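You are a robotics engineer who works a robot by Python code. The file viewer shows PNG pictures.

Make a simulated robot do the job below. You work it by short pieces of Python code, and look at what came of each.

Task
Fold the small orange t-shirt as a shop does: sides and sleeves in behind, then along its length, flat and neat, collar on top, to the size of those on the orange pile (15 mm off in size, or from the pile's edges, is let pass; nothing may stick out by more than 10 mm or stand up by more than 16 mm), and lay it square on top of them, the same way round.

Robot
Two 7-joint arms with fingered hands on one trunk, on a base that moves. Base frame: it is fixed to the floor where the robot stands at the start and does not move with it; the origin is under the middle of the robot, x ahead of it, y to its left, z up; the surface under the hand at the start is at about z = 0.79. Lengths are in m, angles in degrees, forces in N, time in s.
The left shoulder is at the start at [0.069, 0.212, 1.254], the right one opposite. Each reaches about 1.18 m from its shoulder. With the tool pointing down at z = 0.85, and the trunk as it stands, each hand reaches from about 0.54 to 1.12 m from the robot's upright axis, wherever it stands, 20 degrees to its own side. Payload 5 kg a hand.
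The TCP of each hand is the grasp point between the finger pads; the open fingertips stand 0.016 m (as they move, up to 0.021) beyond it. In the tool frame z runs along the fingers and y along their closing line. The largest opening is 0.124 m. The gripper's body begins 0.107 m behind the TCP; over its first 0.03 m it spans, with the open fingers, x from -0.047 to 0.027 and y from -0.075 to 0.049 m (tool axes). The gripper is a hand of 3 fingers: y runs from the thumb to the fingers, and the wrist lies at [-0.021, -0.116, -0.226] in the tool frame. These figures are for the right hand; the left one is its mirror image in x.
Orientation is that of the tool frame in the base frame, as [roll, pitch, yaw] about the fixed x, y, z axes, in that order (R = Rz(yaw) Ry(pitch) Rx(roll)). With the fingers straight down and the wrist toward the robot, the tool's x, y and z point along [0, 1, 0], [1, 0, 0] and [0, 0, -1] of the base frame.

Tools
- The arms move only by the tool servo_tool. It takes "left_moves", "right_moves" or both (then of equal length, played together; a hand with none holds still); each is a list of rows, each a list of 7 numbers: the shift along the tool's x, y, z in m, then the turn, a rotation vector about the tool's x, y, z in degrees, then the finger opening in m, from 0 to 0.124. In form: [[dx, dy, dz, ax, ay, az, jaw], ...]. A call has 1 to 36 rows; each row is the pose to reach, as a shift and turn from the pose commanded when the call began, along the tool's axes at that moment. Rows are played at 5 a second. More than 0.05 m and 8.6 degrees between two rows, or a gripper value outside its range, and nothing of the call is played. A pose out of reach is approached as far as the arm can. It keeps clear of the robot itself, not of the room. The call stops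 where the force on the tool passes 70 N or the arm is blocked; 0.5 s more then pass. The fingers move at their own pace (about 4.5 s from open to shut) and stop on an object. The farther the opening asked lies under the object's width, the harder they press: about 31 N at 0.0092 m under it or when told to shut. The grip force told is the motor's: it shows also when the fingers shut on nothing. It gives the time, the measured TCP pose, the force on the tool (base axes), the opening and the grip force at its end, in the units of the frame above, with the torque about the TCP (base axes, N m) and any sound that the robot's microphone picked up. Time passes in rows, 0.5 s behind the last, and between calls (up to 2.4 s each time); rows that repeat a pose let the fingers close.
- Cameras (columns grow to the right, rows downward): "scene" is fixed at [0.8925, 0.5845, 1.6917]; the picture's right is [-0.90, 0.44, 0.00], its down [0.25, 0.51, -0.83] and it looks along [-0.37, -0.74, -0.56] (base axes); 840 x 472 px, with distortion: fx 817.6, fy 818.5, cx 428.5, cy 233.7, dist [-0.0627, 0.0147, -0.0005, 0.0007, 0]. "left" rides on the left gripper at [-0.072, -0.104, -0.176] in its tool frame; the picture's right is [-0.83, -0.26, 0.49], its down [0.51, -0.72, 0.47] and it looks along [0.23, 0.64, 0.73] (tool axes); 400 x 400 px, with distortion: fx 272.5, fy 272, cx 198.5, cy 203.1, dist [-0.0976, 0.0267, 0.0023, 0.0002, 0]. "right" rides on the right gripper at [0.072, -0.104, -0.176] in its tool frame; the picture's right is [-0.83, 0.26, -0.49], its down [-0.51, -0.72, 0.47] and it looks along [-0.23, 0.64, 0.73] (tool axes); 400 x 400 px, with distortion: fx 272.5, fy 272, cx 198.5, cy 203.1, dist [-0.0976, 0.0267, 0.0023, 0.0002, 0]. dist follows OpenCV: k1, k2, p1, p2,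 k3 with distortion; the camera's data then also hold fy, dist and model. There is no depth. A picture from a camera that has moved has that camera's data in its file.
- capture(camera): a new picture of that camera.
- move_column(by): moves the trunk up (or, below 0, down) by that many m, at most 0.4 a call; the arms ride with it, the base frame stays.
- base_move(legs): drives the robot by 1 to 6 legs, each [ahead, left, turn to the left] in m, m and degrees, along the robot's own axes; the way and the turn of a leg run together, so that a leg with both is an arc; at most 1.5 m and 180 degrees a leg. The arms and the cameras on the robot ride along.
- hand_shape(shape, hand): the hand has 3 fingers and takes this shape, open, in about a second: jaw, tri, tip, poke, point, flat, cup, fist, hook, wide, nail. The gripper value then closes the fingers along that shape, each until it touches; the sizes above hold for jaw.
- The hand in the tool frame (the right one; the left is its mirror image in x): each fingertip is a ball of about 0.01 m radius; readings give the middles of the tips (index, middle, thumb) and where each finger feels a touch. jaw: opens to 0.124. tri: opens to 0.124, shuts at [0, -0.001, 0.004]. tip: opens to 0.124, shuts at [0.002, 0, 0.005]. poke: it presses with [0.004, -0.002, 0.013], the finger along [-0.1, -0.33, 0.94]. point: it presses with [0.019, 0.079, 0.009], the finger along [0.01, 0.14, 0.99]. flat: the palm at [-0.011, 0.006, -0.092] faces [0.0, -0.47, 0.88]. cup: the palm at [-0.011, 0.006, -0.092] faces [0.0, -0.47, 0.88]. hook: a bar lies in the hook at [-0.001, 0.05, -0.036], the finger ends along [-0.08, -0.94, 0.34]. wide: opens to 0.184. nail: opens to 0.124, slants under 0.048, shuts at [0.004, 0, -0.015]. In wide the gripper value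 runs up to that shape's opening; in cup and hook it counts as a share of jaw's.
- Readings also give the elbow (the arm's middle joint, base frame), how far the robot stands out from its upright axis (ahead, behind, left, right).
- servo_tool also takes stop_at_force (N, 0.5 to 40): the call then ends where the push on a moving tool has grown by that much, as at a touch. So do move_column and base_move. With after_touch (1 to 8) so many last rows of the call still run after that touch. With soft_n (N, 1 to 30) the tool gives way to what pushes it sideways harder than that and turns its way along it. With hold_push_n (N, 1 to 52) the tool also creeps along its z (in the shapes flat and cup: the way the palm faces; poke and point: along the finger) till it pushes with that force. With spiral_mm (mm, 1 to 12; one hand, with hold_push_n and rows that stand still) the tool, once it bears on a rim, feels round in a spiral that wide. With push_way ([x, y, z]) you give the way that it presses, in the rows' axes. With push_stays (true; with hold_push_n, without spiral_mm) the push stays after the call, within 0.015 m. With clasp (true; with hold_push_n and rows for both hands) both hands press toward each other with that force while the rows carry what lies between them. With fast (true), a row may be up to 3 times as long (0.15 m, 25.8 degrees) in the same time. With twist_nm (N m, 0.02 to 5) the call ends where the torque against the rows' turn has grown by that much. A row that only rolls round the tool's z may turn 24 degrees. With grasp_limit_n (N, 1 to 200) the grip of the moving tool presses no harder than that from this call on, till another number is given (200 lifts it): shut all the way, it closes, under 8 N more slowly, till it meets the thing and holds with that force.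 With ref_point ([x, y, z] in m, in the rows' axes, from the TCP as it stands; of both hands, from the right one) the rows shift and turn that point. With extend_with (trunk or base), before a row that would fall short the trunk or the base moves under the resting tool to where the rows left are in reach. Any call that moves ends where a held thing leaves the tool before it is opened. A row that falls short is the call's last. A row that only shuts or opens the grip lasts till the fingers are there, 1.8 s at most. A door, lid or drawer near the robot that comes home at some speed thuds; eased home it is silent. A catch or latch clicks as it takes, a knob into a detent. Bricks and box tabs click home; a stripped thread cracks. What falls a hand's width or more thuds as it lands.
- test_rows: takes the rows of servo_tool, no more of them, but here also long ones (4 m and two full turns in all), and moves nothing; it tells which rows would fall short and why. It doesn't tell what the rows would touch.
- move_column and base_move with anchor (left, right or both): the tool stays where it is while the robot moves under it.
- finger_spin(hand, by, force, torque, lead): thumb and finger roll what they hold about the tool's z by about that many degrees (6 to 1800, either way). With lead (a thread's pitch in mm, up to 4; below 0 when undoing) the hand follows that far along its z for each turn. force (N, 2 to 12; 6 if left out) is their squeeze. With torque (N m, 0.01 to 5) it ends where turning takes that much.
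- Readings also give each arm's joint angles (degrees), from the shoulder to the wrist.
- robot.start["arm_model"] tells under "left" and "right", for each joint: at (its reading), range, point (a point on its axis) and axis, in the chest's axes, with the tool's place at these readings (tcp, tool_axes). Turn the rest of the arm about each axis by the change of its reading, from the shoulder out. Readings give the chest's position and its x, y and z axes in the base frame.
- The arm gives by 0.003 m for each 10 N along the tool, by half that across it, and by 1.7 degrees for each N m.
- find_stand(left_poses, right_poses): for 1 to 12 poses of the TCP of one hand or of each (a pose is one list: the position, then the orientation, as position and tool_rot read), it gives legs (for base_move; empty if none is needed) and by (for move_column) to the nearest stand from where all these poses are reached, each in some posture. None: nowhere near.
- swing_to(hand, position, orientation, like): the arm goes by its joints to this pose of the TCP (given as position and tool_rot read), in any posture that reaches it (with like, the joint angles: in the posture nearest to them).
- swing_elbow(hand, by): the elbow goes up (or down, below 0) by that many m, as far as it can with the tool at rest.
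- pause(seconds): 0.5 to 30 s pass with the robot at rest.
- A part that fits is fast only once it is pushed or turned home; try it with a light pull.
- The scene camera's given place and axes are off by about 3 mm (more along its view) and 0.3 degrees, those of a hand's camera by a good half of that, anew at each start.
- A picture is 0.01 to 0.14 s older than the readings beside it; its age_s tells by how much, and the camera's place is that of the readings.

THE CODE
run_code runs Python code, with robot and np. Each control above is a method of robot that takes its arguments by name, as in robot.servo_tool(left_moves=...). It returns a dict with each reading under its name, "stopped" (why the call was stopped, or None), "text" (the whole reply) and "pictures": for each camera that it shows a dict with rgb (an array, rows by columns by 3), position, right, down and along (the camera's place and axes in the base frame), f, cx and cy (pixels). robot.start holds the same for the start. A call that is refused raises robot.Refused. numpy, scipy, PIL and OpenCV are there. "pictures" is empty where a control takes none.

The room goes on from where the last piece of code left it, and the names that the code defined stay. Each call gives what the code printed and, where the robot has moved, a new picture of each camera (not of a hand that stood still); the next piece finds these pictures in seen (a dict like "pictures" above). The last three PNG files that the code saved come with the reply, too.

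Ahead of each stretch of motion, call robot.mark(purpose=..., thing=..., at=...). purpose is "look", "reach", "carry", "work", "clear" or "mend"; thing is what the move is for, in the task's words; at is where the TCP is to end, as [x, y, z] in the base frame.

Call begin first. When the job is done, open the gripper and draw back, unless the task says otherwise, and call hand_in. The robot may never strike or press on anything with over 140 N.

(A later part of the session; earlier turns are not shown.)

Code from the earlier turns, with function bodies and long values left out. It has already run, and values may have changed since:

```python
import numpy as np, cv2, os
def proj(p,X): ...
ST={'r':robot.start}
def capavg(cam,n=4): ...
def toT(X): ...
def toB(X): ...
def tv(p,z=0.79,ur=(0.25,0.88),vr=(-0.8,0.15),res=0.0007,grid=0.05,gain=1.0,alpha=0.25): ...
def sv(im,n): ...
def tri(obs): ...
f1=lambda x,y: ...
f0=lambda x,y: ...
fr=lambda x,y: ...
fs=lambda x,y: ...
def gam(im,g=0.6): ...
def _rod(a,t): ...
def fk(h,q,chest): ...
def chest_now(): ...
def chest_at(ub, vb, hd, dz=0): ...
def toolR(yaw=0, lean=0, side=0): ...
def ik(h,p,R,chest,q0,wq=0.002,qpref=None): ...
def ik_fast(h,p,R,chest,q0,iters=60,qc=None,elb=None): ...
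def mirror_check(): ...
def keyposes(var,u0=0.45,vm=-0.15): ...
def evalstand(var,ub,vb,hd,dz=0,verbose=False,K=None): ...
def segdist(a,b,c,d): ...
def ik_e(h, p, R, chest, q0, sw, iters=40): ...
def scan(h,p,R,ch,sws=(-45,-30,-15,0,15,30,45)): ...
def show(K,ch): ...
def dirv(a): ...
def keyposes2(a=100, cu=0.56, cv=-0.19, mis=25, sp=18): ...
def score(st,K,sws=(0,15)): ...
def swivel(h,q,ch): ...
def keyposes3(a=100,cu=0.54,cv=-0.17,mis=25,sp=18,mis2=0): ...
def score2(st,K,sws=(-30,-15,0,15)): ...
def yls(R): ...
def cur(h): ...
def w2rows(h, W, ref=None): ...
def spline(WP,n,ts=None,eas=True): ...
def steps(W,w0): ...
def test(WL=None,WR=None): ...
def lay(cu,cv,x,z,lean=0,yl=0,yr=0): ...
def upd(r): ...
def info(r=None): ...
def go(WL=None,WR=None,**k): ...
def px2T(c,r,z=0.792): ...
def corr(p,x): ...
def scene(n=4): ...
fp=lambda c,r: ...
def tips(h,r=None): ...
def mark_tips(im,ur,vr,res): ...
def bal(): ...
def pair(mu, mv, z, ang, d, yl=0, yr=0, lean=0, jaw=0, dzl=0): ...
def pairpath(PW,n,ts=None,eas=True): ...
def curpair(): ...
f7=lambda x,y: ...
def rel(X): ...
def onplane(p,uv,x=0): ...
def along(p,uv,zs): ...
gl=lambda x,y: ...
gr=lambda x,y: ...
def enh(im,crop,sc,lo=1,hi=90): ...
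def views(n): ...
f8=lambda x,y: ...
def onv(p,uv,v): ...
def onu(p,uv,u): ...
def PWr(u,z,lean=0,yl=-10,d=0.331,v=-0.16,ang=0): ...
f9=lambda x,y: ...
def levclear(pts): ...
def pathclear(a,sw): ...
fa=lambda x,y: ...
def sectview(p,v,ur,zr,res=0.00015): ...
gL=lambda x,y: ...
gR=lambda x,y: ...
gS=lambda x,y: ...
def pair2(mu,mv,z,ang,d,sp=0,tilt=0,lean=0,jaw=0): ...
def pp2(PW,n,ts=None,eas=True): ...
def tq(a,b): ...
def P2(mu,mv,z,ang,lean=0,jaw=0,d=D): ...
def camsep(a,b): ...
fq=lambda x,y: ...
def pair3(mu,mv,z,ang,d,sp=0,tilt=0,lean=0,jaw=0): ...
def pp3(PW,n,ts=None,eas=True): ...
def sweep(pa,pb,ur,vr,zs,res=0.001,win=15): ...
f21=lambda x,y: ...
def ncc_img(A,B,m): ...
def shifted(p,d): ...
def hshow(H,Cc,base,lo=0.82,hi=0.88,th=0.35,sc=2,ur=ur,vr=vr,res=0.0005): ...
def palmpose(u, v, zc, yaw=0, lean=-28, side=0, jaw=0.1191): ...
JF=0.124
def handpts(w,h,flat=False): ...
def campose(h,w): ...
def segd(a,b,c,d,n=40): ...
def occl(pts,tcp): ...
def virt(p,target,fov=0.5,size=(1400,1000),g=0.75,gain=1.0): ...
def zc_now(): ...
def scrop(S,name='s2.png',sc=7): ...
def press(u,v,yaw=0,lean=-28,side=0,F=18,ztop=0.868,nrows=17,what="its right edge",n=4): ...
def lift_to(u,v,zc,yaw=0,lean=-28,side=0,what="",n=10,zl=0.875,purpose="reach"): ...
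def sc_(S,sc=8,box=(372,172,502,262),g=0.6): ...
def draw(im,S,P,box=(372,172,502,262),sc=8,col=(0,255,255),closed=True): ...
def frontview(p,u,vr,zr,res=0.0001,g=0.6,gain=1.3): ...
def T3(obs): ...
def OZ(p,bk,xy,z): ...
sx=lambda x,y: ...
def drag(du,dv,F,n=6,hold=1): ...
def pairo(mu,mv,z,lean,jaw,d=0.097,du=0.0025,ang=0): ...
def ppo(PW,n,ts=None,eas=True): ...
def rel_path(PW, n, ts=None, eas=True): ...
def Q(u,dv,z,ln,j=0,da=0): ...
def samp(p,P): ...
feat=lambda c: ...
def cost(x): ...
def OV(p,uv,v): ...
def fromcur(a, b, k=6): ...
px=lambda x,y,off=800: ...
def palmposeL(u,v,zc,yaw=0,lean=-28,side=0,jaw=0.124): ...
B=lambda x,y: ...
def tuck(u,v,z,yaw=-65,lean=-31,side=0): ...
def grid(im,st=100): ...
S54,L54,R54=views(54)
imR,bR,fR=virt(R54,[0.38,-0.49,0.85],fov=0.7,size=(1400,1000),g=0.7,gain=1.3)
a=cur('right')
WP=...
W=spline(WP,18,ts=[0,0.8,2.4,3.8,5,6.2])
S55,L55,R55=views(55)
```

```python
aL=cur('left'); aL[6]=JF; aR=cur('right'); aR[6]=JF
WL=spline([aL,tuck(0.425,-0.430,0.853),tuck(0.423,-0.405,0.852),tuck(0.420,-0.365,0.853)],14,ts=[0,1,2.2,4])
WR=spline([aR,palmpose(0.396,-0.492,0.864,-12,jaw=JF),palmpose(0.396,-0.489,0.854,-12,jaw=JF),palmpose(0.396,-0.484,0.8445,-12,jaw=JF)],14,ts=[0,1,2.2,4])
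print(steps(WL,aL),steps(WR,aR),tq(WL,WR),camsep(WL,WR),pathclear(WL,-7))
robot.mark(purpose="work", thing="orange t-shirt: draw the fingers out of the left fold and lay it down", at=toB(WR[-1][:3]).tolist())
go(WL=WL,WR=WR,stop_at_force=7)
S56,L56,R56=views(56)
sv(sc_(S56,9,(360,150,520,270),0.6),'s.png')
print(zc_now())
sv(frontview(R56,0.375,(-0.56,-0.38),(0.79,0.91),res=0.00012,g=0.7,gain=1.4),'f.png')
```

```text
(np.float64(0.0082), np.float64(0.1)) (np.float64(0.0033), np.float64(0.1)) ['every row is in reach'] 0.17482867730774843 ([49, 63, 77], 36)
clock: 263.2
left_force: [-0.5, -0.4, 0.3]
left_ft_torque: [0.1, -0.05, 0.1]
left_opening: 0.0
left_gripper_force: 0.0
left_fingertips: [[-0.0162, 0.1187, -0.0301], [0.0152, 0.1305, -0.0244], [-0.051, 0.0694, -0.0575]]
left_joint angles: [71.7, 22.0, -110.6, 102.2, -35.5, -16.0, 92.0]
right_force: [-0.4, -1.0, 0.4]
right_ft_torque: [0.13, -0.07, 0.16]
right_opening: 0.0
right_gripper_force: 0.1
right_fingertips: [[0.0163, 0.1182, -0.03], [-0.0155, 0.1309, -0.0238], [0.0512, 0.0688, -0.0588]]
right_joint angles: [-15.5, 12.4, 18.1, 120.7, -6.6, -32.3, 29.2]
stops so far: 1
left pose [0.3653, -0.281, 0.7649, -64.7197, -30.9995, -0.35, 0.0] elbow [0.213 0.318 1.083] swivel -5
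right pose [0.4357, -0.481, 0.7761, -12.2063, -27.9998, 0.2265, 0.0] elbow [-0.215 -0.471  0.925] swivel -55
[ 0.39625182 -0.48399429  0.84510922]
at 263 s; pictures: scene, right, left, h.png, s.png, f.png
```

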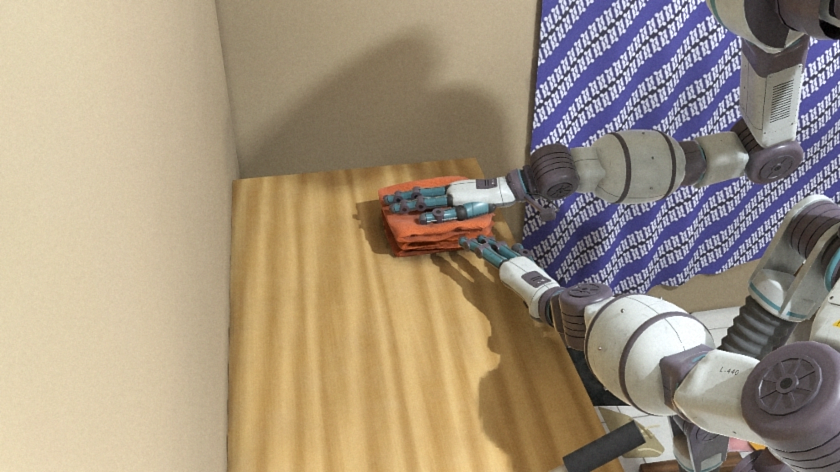

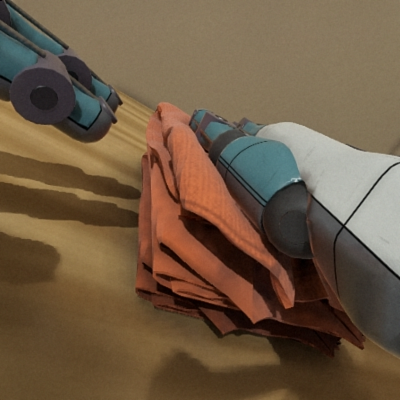

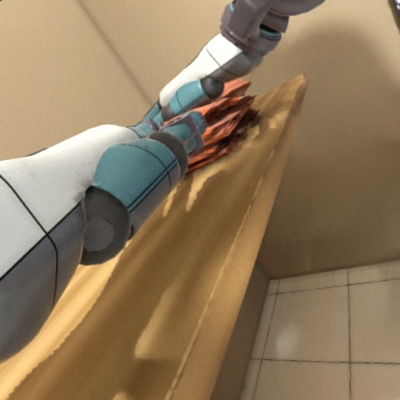

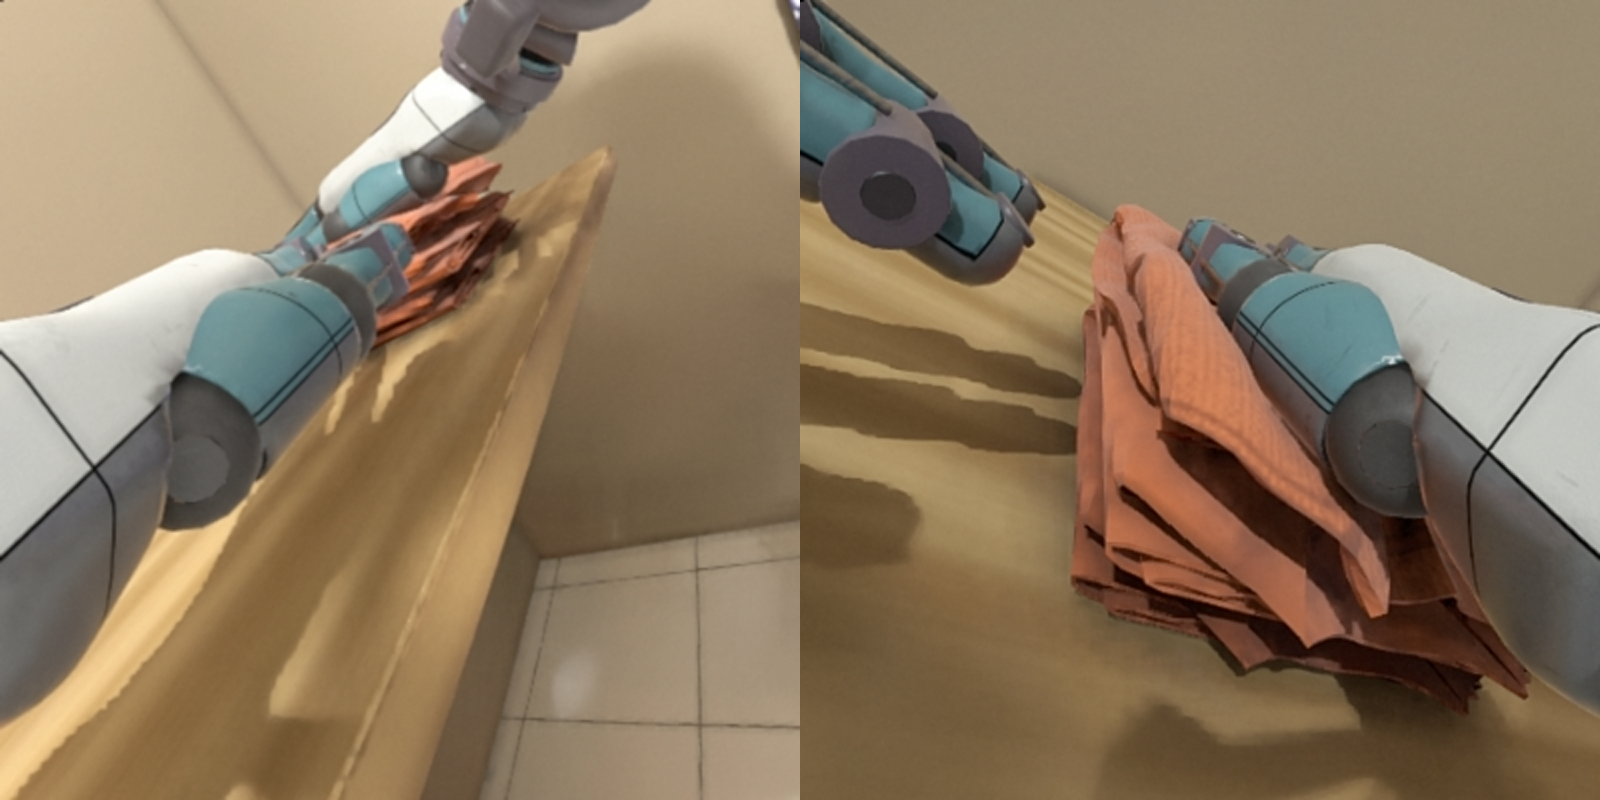

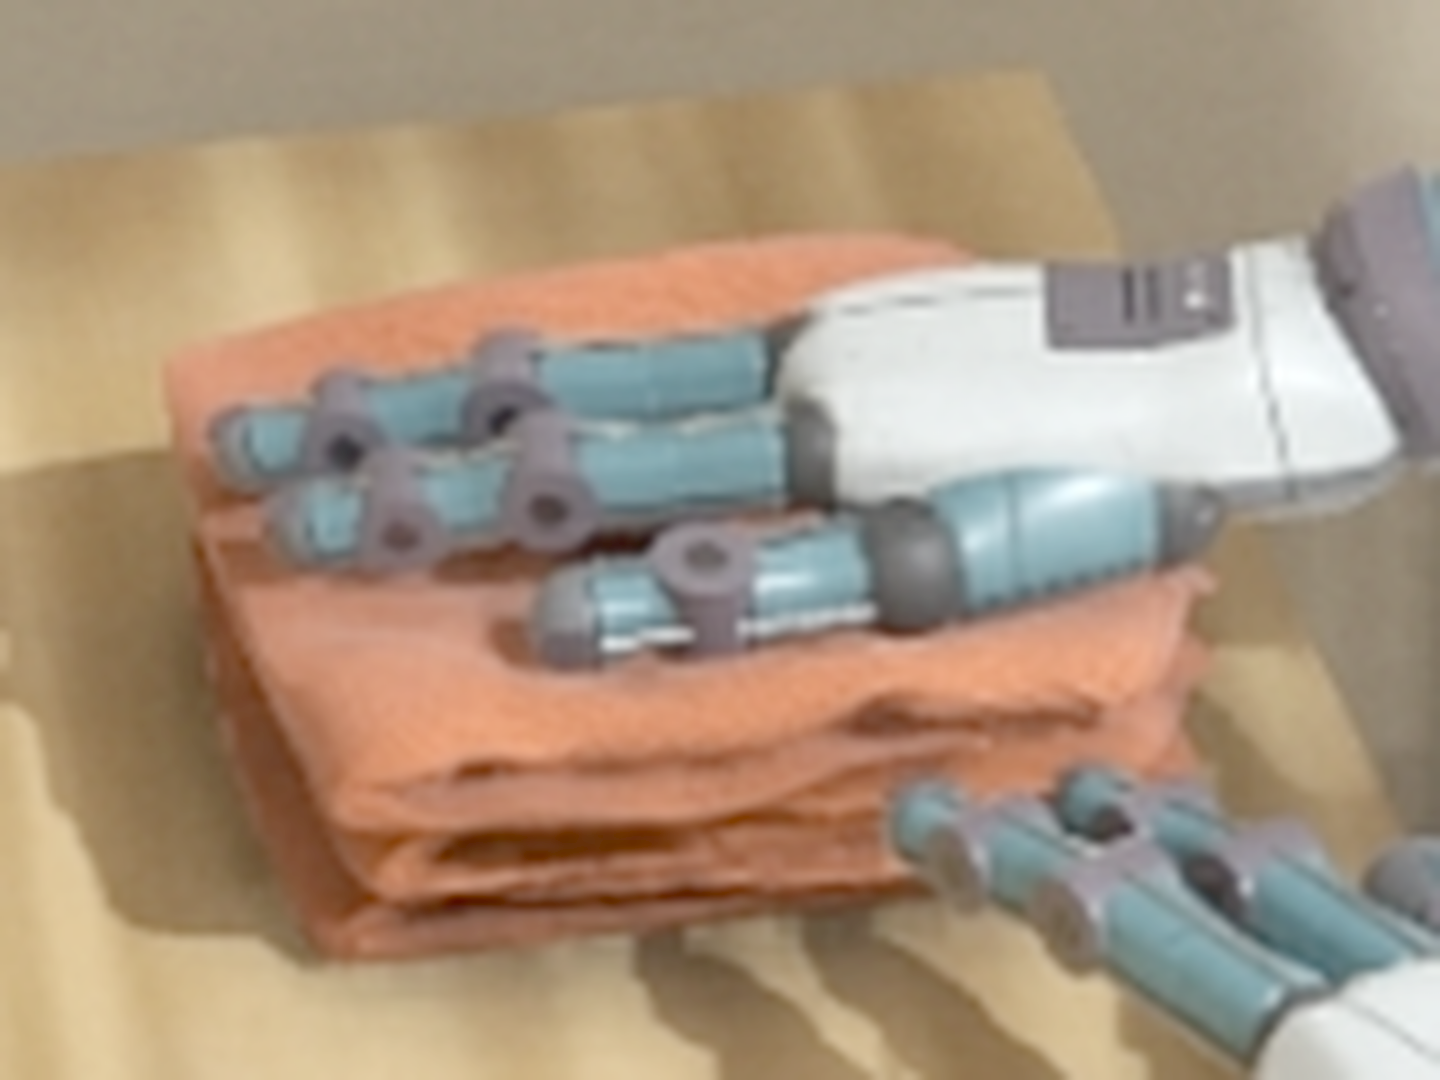

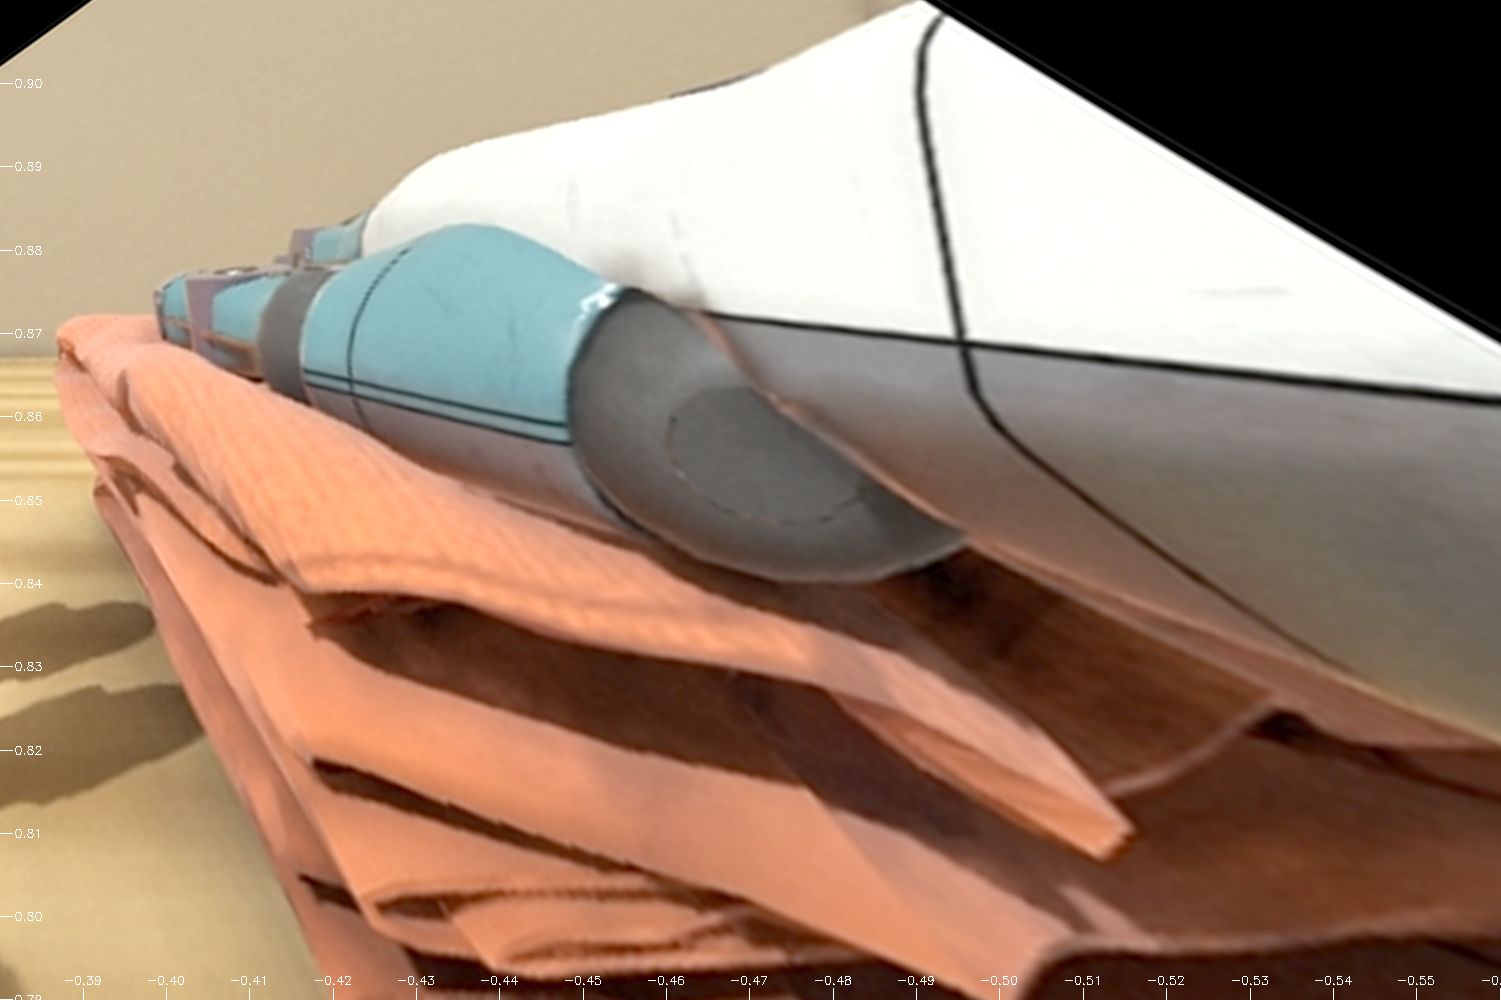

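```python
imR,bR,fR=virt(R56,[0.44,-0.42,0.835],fov=0.36,size=(1400,1100),g=0.7,gain=1.3)
imS,bS,fS=virt(S56,[0.45,-0.45,0.84],fov=0.085,size=(1400,900),g=0.6)
imR2=grid(imR)
# guide lines: v=-0.40,-0.41,-0.42 at z=0.845
for v,c in [(-0.39,(255,0,0)),(-0.40,(0,255,0)),(-0.41,(0,255,255)),(-0.42,(255,255,0))]:
    P=fR([[u,v,0.845] for u in np.arange(0.36,0.561,0.02)])
    for x,y in P: cv2.circle(imR2,(int(x),int(y)),2,c,-1)
sv(imR2,'r.png'); sv(grid(imS),'s.png'); print(toT(R56['position']))
```

```text
[ 0.27925737 -0.37397857  0.8833    ]
at 263 s; pictures: r.png, s.png
```

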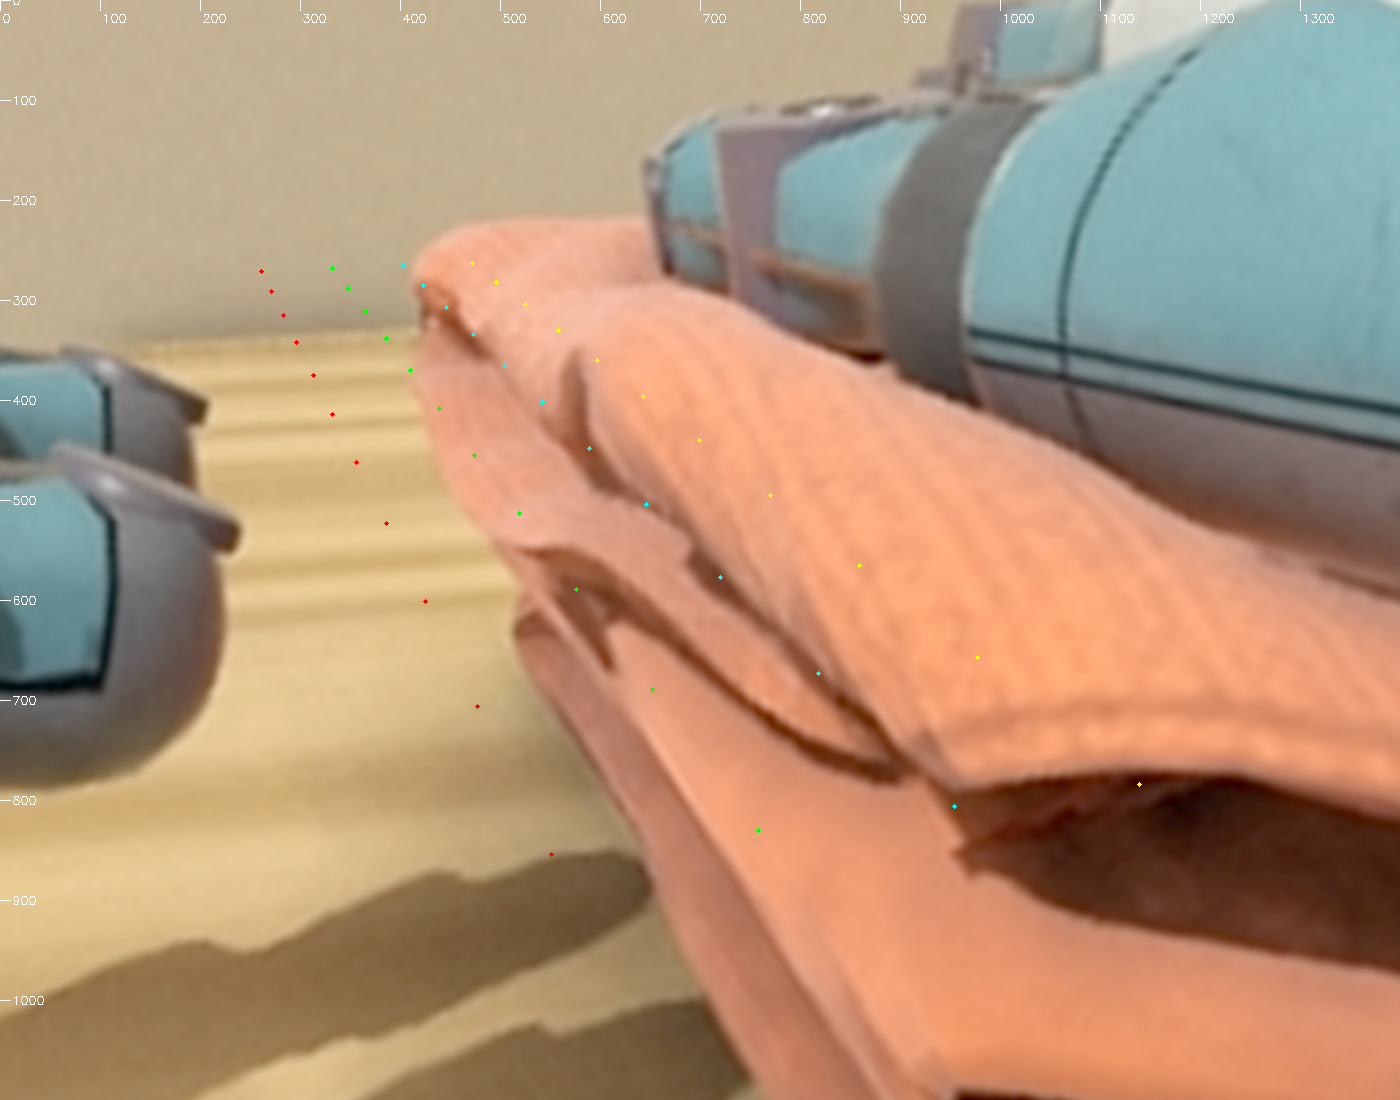

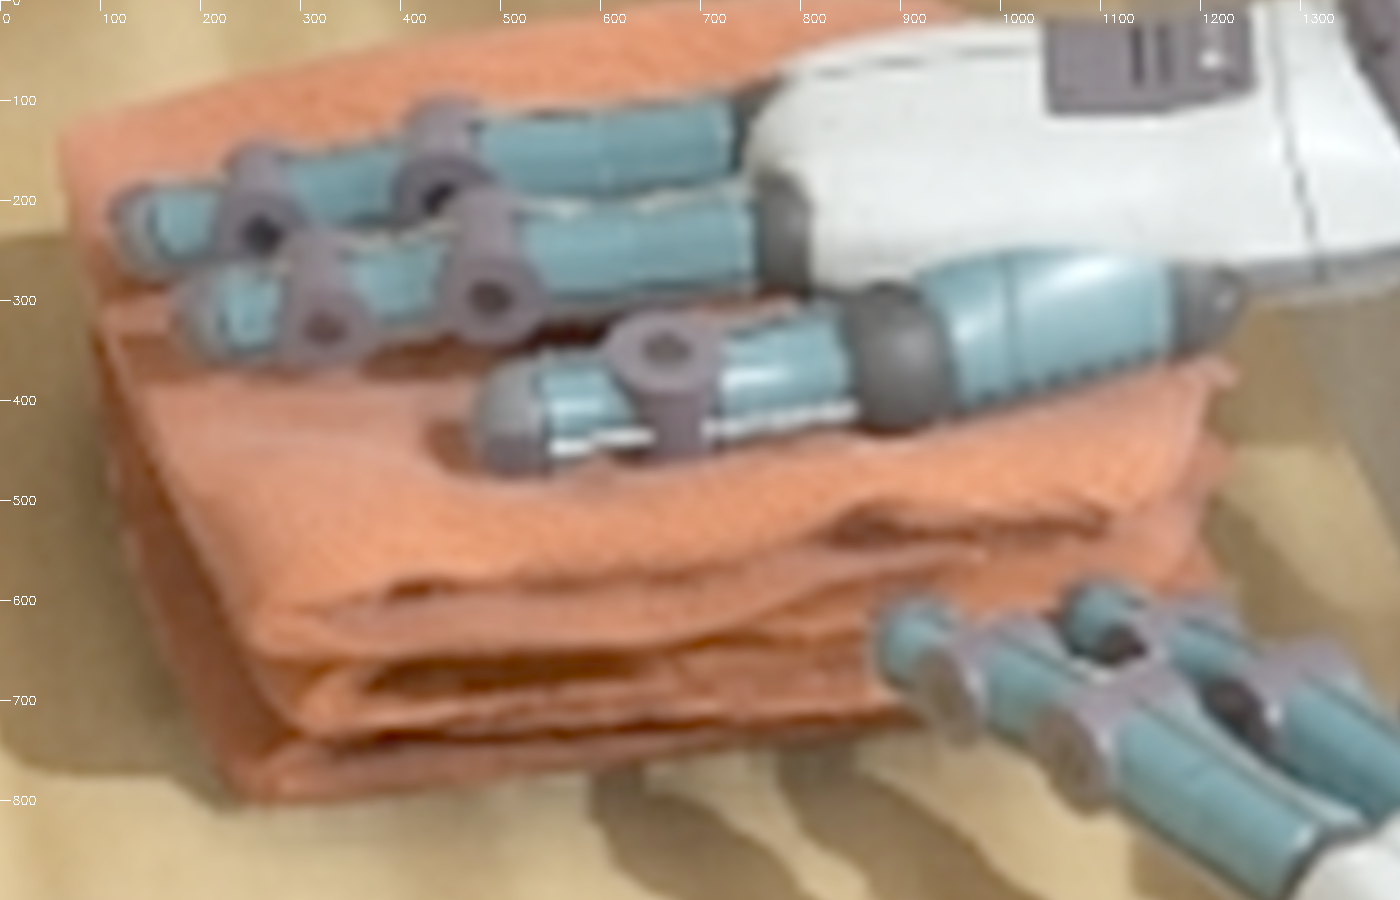

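```python
for nm,r_,s in [('shoulder corner',(950,785),(1095,505)),('far-left corner top',(415,275),(280,595)),('far-left corner low',(425,340),(262,645)),('lower bulge',(470,510),(660,645)),('lower bulge2',(420,400),(450,655)),('pile bottom far corner',(515,630),(260,795)),('notch',(590,440),(835,520))]:
    print(nm,T3([(R56,bR,r_),(S56,bS,s)]))
```

```text
shoulder corner (array([ 0.3811, -0.4196,  0.8374]), array([2.4, 0.5]))
far-left corner top (array([ 0.5357, -0.4084,  0.8471]), array([0.1, 0. ]))
far-left corner low (array([ 0.5393, -0.4094,  0.837 ]), array([0.9, 0.5]))
lower bulge (array([ 0.4672, -0.403 ,  0.8319]), array([1.8, 0.8]))
lower bulge2 (array([ 0.506 , -0.4035,  0.8351]), array([1.9, 0.9]))
pile bottom far corner (array([ 0.5392, -0.4207,  0.795 ]), array([0.6, 0.4]))
notch (array([ 0.4329, -0.409 ,  0.8482]), array([1.7, 0.5]))
at 263 s; pictures: none, as the robot has not moved
```

```python
aL=cur('left'); aL[6]=JF; aR=cur('right'); aR[6]=JF
for yaw in (-65,-55,-45):
    WL=spline([aL,tuck(0.46,-0.372,0.843,(yaw-65)/2),tuck(0.497,-0.384,0.830,yaw),tuck(0.498,-0.396,0.833,yaw),tuck(0.498,-0.408,0.843,yaw)],20,ts=[0,1.5,3,4,5])
    R_=toolR(*WL[-1][3:6]); tp=toT(toB(WL[-1][:3])+R_.apply(ST['r']['left_fingertips']))
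    print(yaw,pathclear(WL,-5),tp.round(3).tolist())
    test(WL=WL)
```

```text
-65 ([68, 60, 52, 48, 45], 37) [[0.465, -0.409, 0.842], [0.499, -0.407, 0.843], [0.409, -0.372, 0.84]]
every row is in reach
left fingertips at the last pose, as now bent (base frame): [[0.337, -0.519, 0.841], [0.37, -0.527, 0.842], [0.293, -0.468, 0.84]]
-55 ([70, 61, 52, 47, 44], 35) [[0.465, -0.415, 0.842], [0.499, -0.407, 0.843], [0.405, -0.388, 0.84]]
every row is in reach
left fingertips at the last pose, as now bent (base frame): [[0.336, -0.525, 0.841], [0.37, -0.527, 0.842], [0.284, -0.482, 0.84]]
-45 ([70, 56, 45, 43, 41], 31) [[0.467, -0.42, 0.842], [0.499, -0.407, 0.843], [0.403, -0.405, 0.84]]
every row is in reach
left fingertips at the last pose, as now bent (base frame): [[0.336, -0.53, 0.841], [0.37, -0.527, 0.842], [0.278, -0.497, 0.84]]
at 263 s; pictures: scene
```

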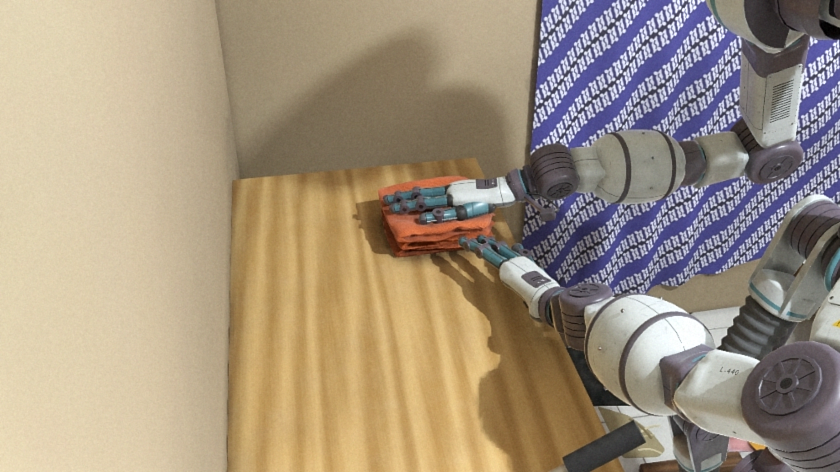

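```python
WL=spline([aL,tuck(0.46,-0.372,0.845,-66),tuck(0.497,-0.384,0.833,-68),tuck(0.498,-0.396,0.835,-68),tuck(0.498,-0.408,0.8445,-68)],16,ts=[0,1.2,2.4,3.6,5])
WR=spline([aR,palmpose(0.396,-0.487,0.853,-12,jaw=JF),palmpose(0.396,-0.492,0.860,-12,jaw=JF),palmpose(0.396,-0.492,0.860,-12,jaw=JF)],16,ts=[0,1.2,2.4,5])
print(steps(WL,aL),tq(WL,WR),camsep(WL,WR),pathclear(WL,-5))
robot.mark(purpose="work", thing="orange t-shirt: roll the lower left edge in flush with the pile", at=toB(WL[-1][:3]).tolist())
go(WL=WL,WR=WR)
S57,L57,R57=views(57)
sv(sc_(S57,9,(360,150,520,270),0.6),'s.png')
def edgeview(p,vs,z=0.845,target=[0.44,-0.42,0.835],fov=0.36,gain=1.3):
    im,b,f=virt(p,target,fov=fov,size=(1400,1100),g=0.7,gain=gain); im=grid(im)
    for v,c in zip(vs,[(255,0,0),(0,255,0),(0,255,255),(255,255,0),(255,0,255)]):
        for x,y in f([[u,v,z] for u in np.arange(0.36,0.561,0.02)]): cv2.circle(im,(int(x),int(y)),2,c,-1)
    return im,b,f
im,bR,fR=edgeview(R57,[-0.39,-0.40,-0.41,-0.42]); sv(im,'r.png'); print(toT(tips('left')).round(4))
```

```text
(np.float64(0.0168), np.float64(0.8)) ['every row is in reach'] 0.20932219630435916 ([63, 50, 47, 44], 37)
clock: 266.9
left_force: [-0.7, -0.4, 0.1]
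left_ft_torque: [0.08, -0.06, 0.13]
left_opening: 0.0
left_gripper_force: 0.1
left_fingertips: [[-0.0162, 0.1187, -0.0301], [0.0152, 0.1305, -0.0244], [-0.051, 0.0694, -0.0575]]
left_joint angles: [72.1, 14.4, -106.1, 87.8, -33.4, -4.6, 91.6]
right_force: [-0.4, -0.9, -0.7]
right_ft_torque: [0.09, -0.11, 0.15]
right_opening: 0.0
right_gripper_force: 0.0
right_fingertips: [[0.0163, 0.1182, -0.03], [-0.0155, 0.1309, -0.0238], [0.0521, 0.0692, -0.058]]
right_joint angles: [-16.1, 14.2, 18.8, 122.2, -4.9, -34.0, 29.2]
stops so far: 1
left pose [0.447, -0.3212, 0.7569, -68.3591, -30.5999, 0.1162, 0.0] elbow [0.243 0.261 1.079] swivel -6
right pose [0.4351, -0.4887, 0.7898, -11.695, -27.6998, -0.2259, 0.0] elbow [-0.214 -0.486  0.931] swivel -52
[[ 0.464  -0.408   0.8432]
 [ 0.498  -0.4085  0.8444]
 [ 0.4108 -0.3684  0.8416]]
at 267 s; pictures: scene, right, left, h.png, s.png, r.png
```

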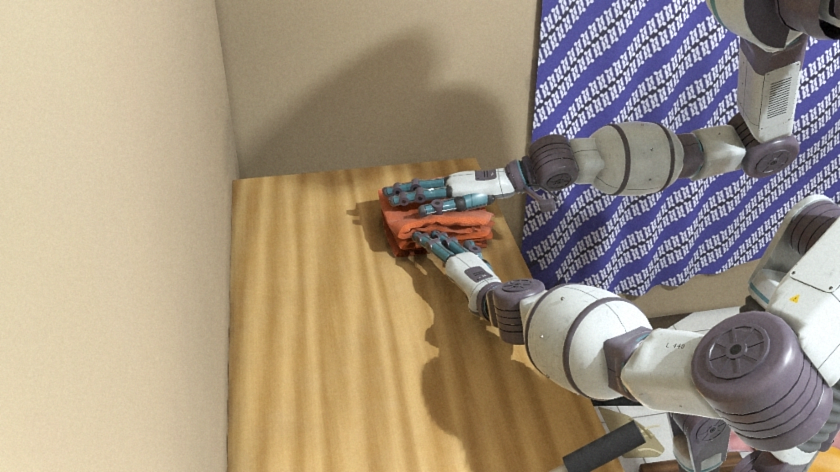

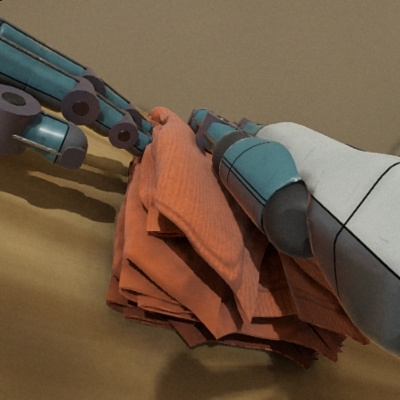

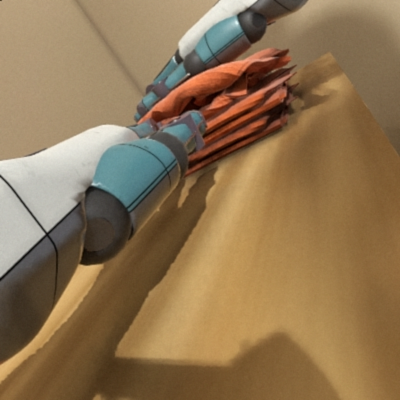

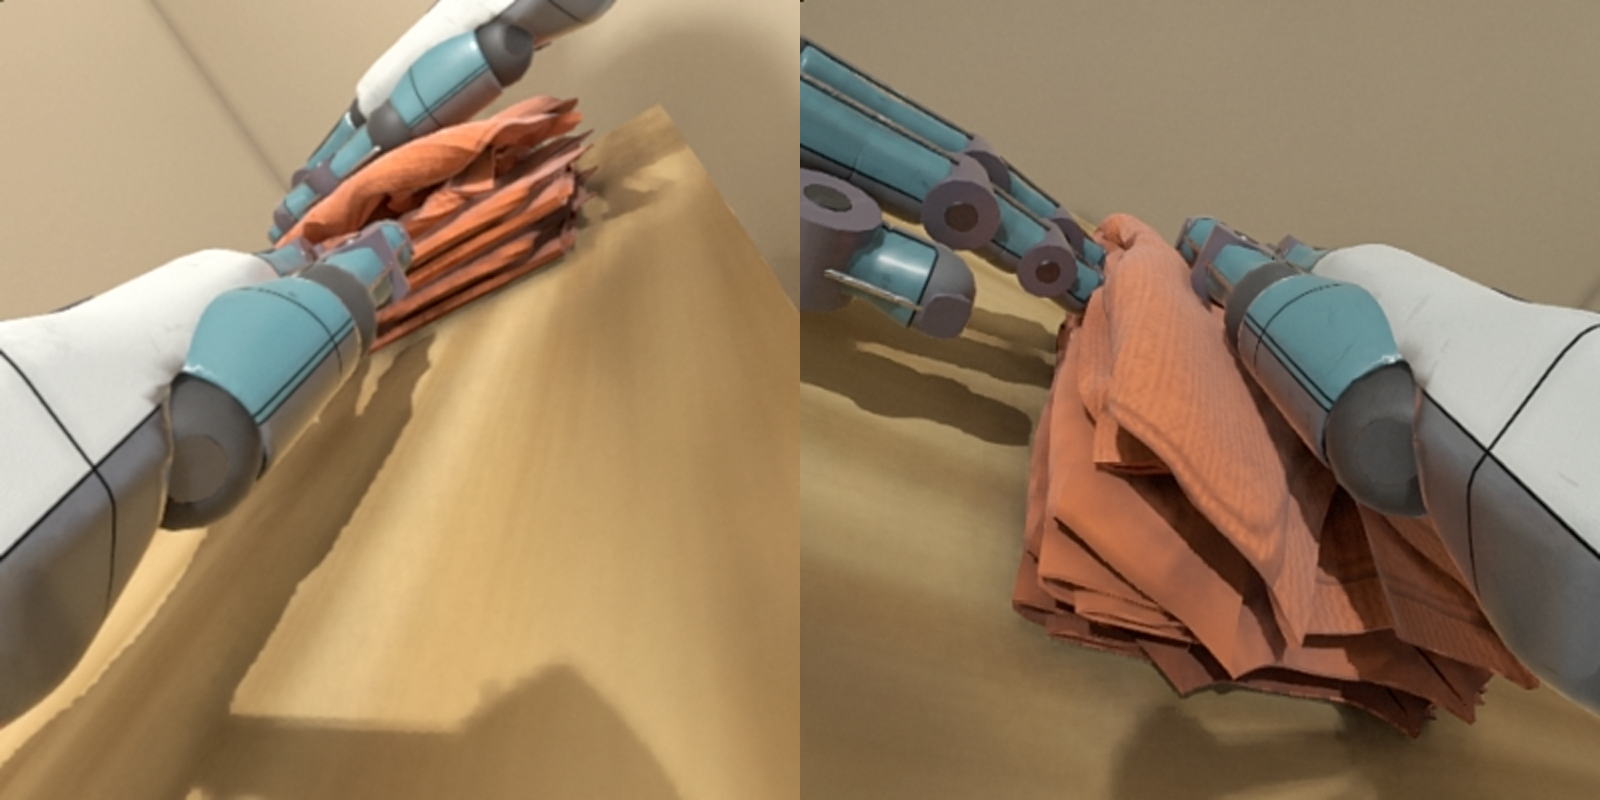

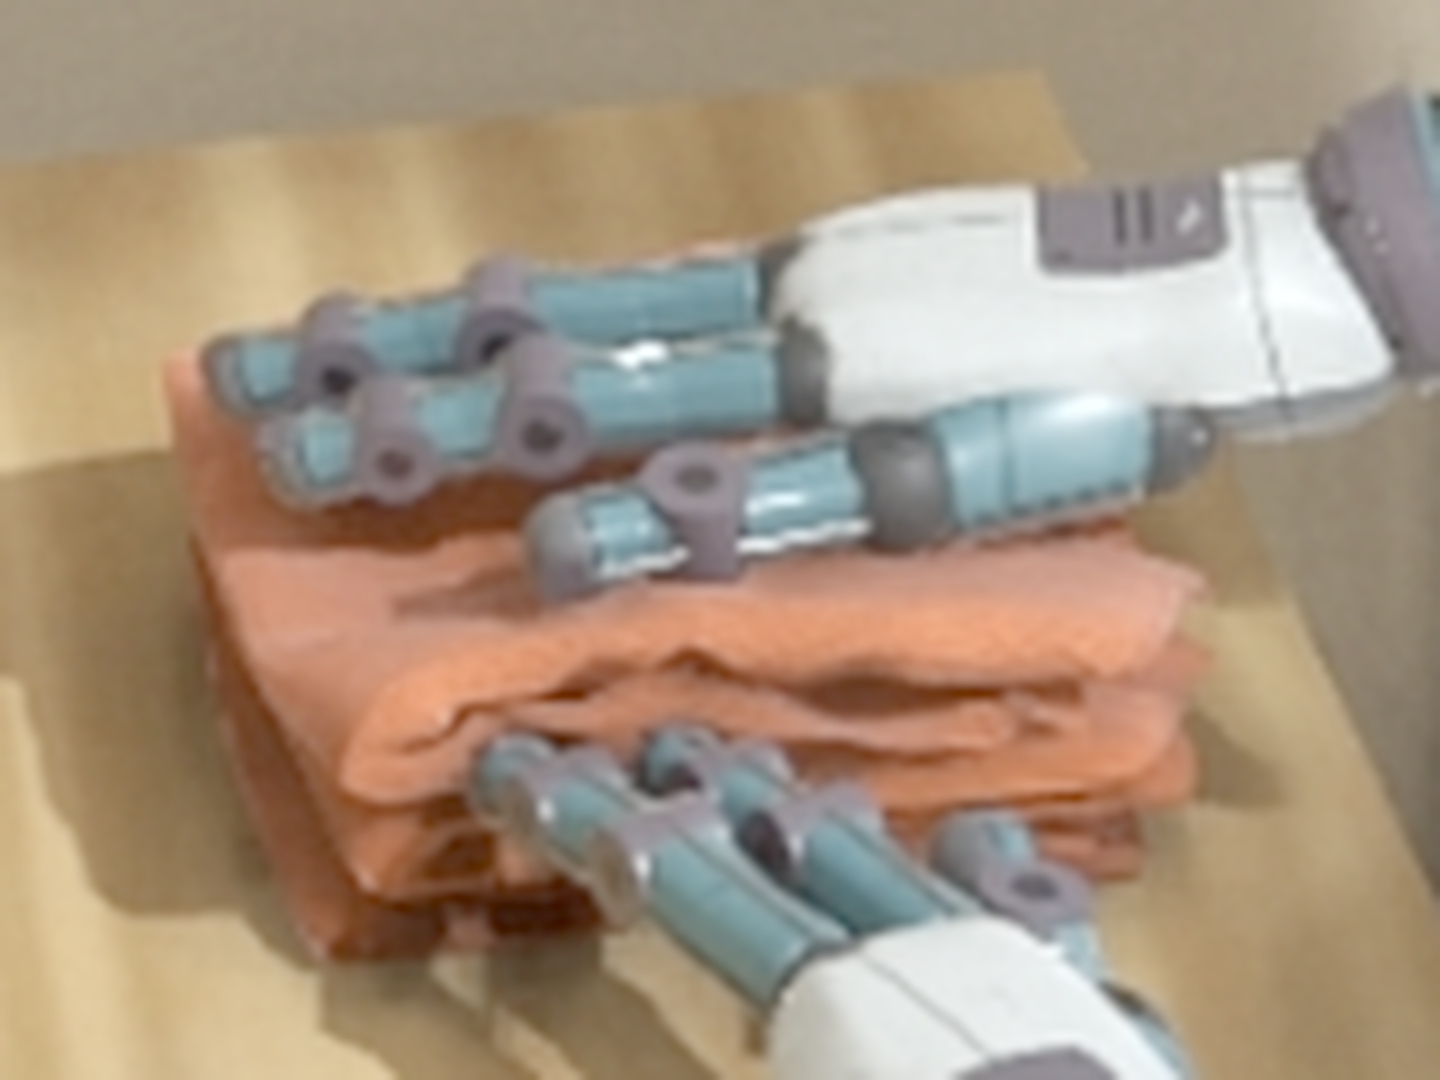

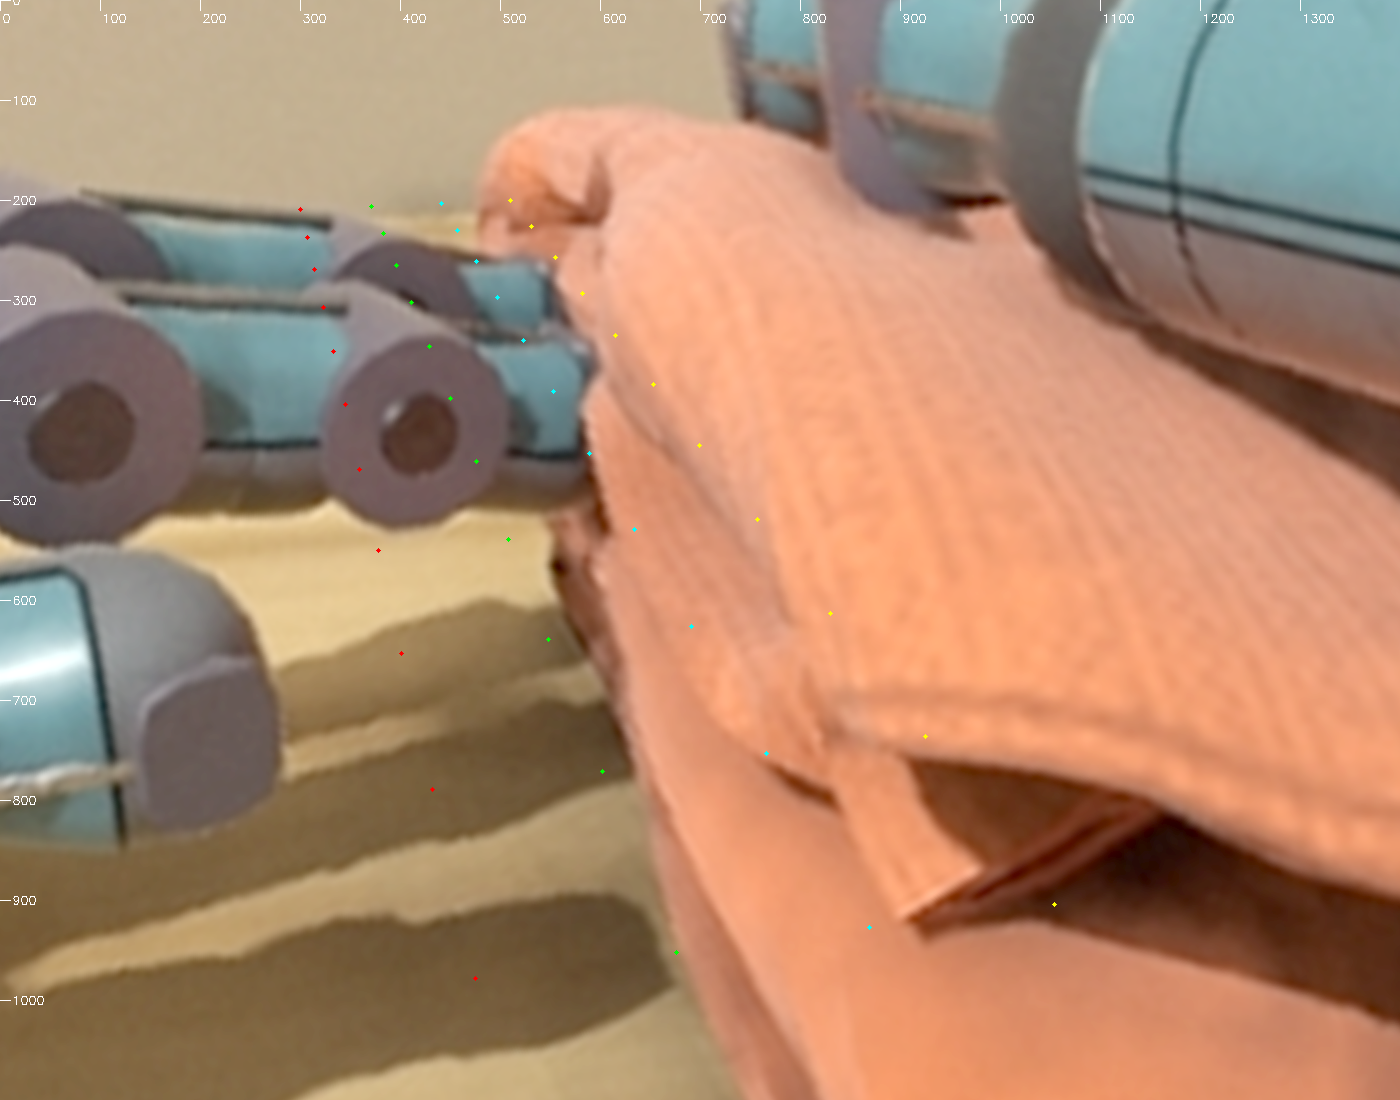

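```python
def sideview(p,v,ur,zr,res=0.00015,g=0.7,gain=1.0):
    us=np.arange(ur[1],ur[0],-res); zs=np.arange(zr[1],zr[0],-res)
    U,Z=np.meshgrid(us,zs)
    uv=proj(p,toB(np.stack([U.ravel(),np.full(U.size,v),Z.ravel()],1))).astype(np.float32)
    im=cv2.remap(p['rgb'],uv[:,0].reshape(U.shape),uv[:,1].reshape(U.shape),cv2.INTER_LANCZOS4)
    im=gam(np.clip(im*gain,0,255),g)
    for u in np.arange(np.ceil(ur[0]*100),ur[1]*100)/100:
        c=int((ur[1]-u)/res); cv2.line(im,(c,im.shape[0]-12),(c,im.shape[0]),(255,255,255),1); cv2.putText(im,'%.2f'%u,(c-18,im.shape[0]-16),0,0.4,(255,255,255),1)
    for z in np.arange(np.ceil(zr[0]*100),zr[1]*100)/100:
        r_=int((zr[1]-z)/res); cv2.putText(im,'%.2f'%z,(14,r_-2),0,0.4,(255,255,255),1)
        for c in range(0,im.shape[1],40): cv2.line(im,(c,r_),(c+5,r_),(255,255,255),1)
    return im
sv(sideview(L57,-0.42,(0.32,0.55),(0.78,0.90)),'l.png'); print(toT(L57['position']))
```

```text
[ 0.31218582 -0.18215725  0.8552    ]
at 267 s; pictures: l.png
```

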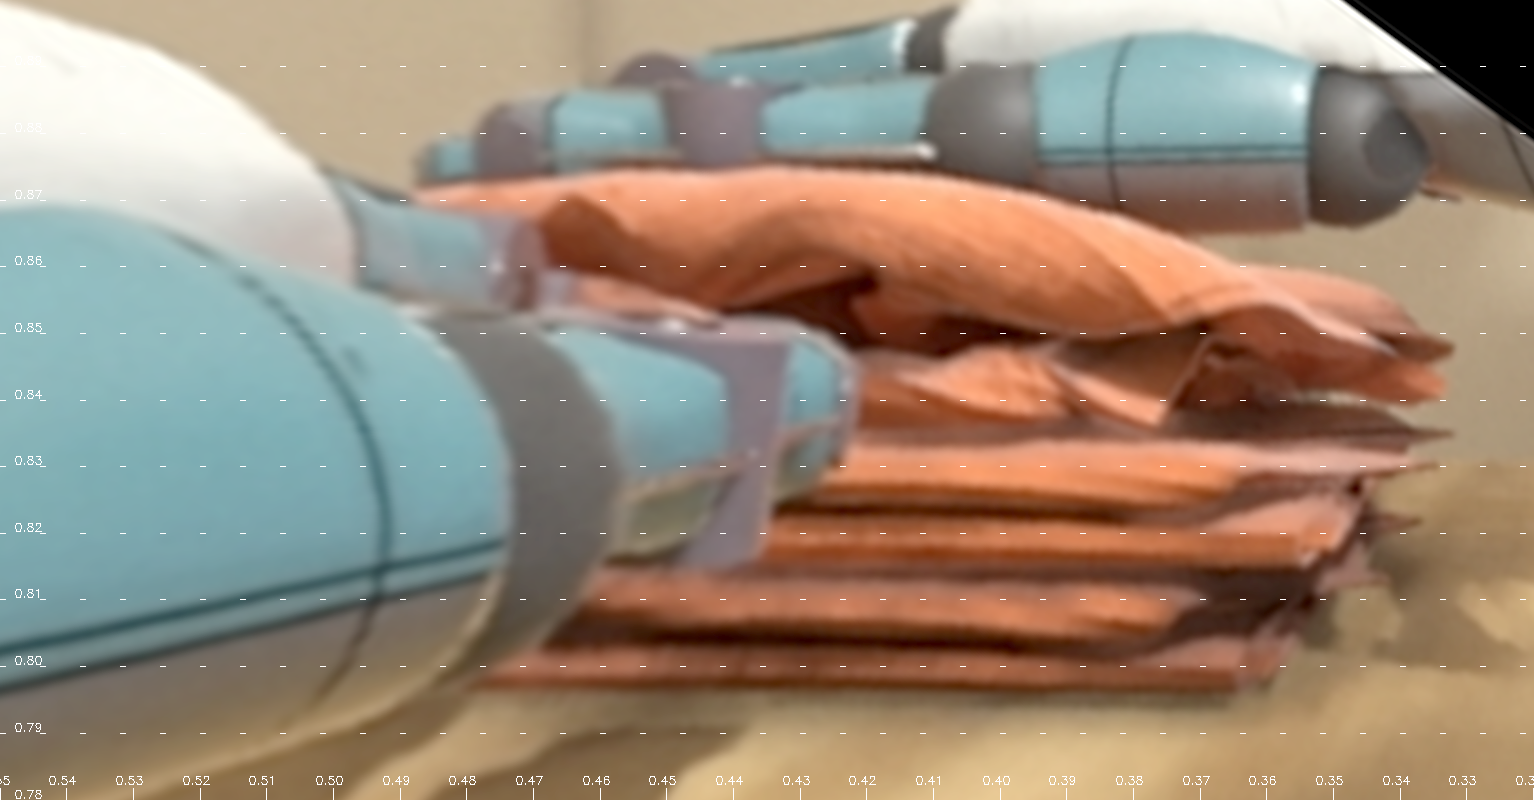

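```python
aL=cur('left'); aL[6]=JF; aR=cur('right'); aR[6]=JF
WL=spline([aL,tuck(0.498,-0.405,0.8425,-68),tuck(0.498,-0.399,0.837,-68),tuck(0.498,-0.399,0.837,-68)],14,ts=[0,1.6,2.8,4])
WR=spline([aR,palmpose(0.410,-0.482,0.872,-13,jaw=JF),palmpose(0.422,-0.469,0.866,-14,jaw=JF),palmpose(0.423,-0.467,0.850,-14,jaw=JF),palmpose(0.423,-0.467,0.839,-14,jaw=JF)],14,ts=[0,1,2,3,4])
WL=np.vstack([WL,[WL[-1]]*4]); WR=np.vstack([WR,[WR[-1]]*4])
print(steps(WR,aR),tq(WL,WR),camsep(WL,WR))
robot.mark(purpose="work", thing="orange t-shirt: crease the left fold", at=toB(WR[-1][:3]).tolist())
go(WL=WL,WR=WR,stop_at_force=5)
S58,L58,R58=views(58); print(zc_now())
sv(sc_(S58,9,(360,150,520,270),0.6),'s.png')
im,bR,fR=edgeview(R58,[-0.39,-0.40,-0.41,-0.42],z=0.838,fov=0.45); sv(im,'r.png')
sv(sideview(L58,-0.42,(0.32,0.55),(0.78,0.90)),'l.png')
```

```text
(np.float64(0.0075), np.float64(0.4)) ['every row is in reach'] 0.18417065425160328
clock: 271.4
left_force: [-0.8, -0.6, 0.1]
left_mean force: [-0.7, -0.6, 0.05]
left_ft_torque: [0.1, -0.07, 0.13]
left_opening: 0.1191
left_gripper_force: 0.1
left_fingertips: [[-0.0162, 0.1187, -0.0301], [0.0152, 0.1305, -0.0244], [-0.051, 0.0694, -0.0575]]
left_joint angles: [70.1, 15.6, -104.2, 87.4, -34.5, -3.4, 90.7]
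right_force: [-0.2, -0.8, 1.9]
right_mean force: [-0.22, -0.43, 1.94]
right_ft_torque: [0.18, 0.03, 0.15]
right_opening: 0.0
right_gripper_force: 0.1
right_fingertips: [[0.0163, 0.1182, -0.03], [-0.0155, 0.1309, -0.0238], [0.0509, 0.0704, -0.0584]]
right_joint angles: [-11.3, 11.7, 15.6, 118.8, -12.1, -34.9, 32.5]
stops so far: 1
left pose [0.4469, -0.3115, 0.7485, -67.7399, -30.9999, -0.1167, 0.1191] elbow [0.23  0.268 1.067] swivel -8
right pose [0.4627, -0.4654, 0.7711, -13.9, -28.0, -0.0, 0.0] elbow [-0.187 -0.457  0.91 ] swivel -60
[ 0.42325043 -0.46698247  0.84014803]
at 271 s; pictures: scene, right, left, s.png, r.png, l.png
```

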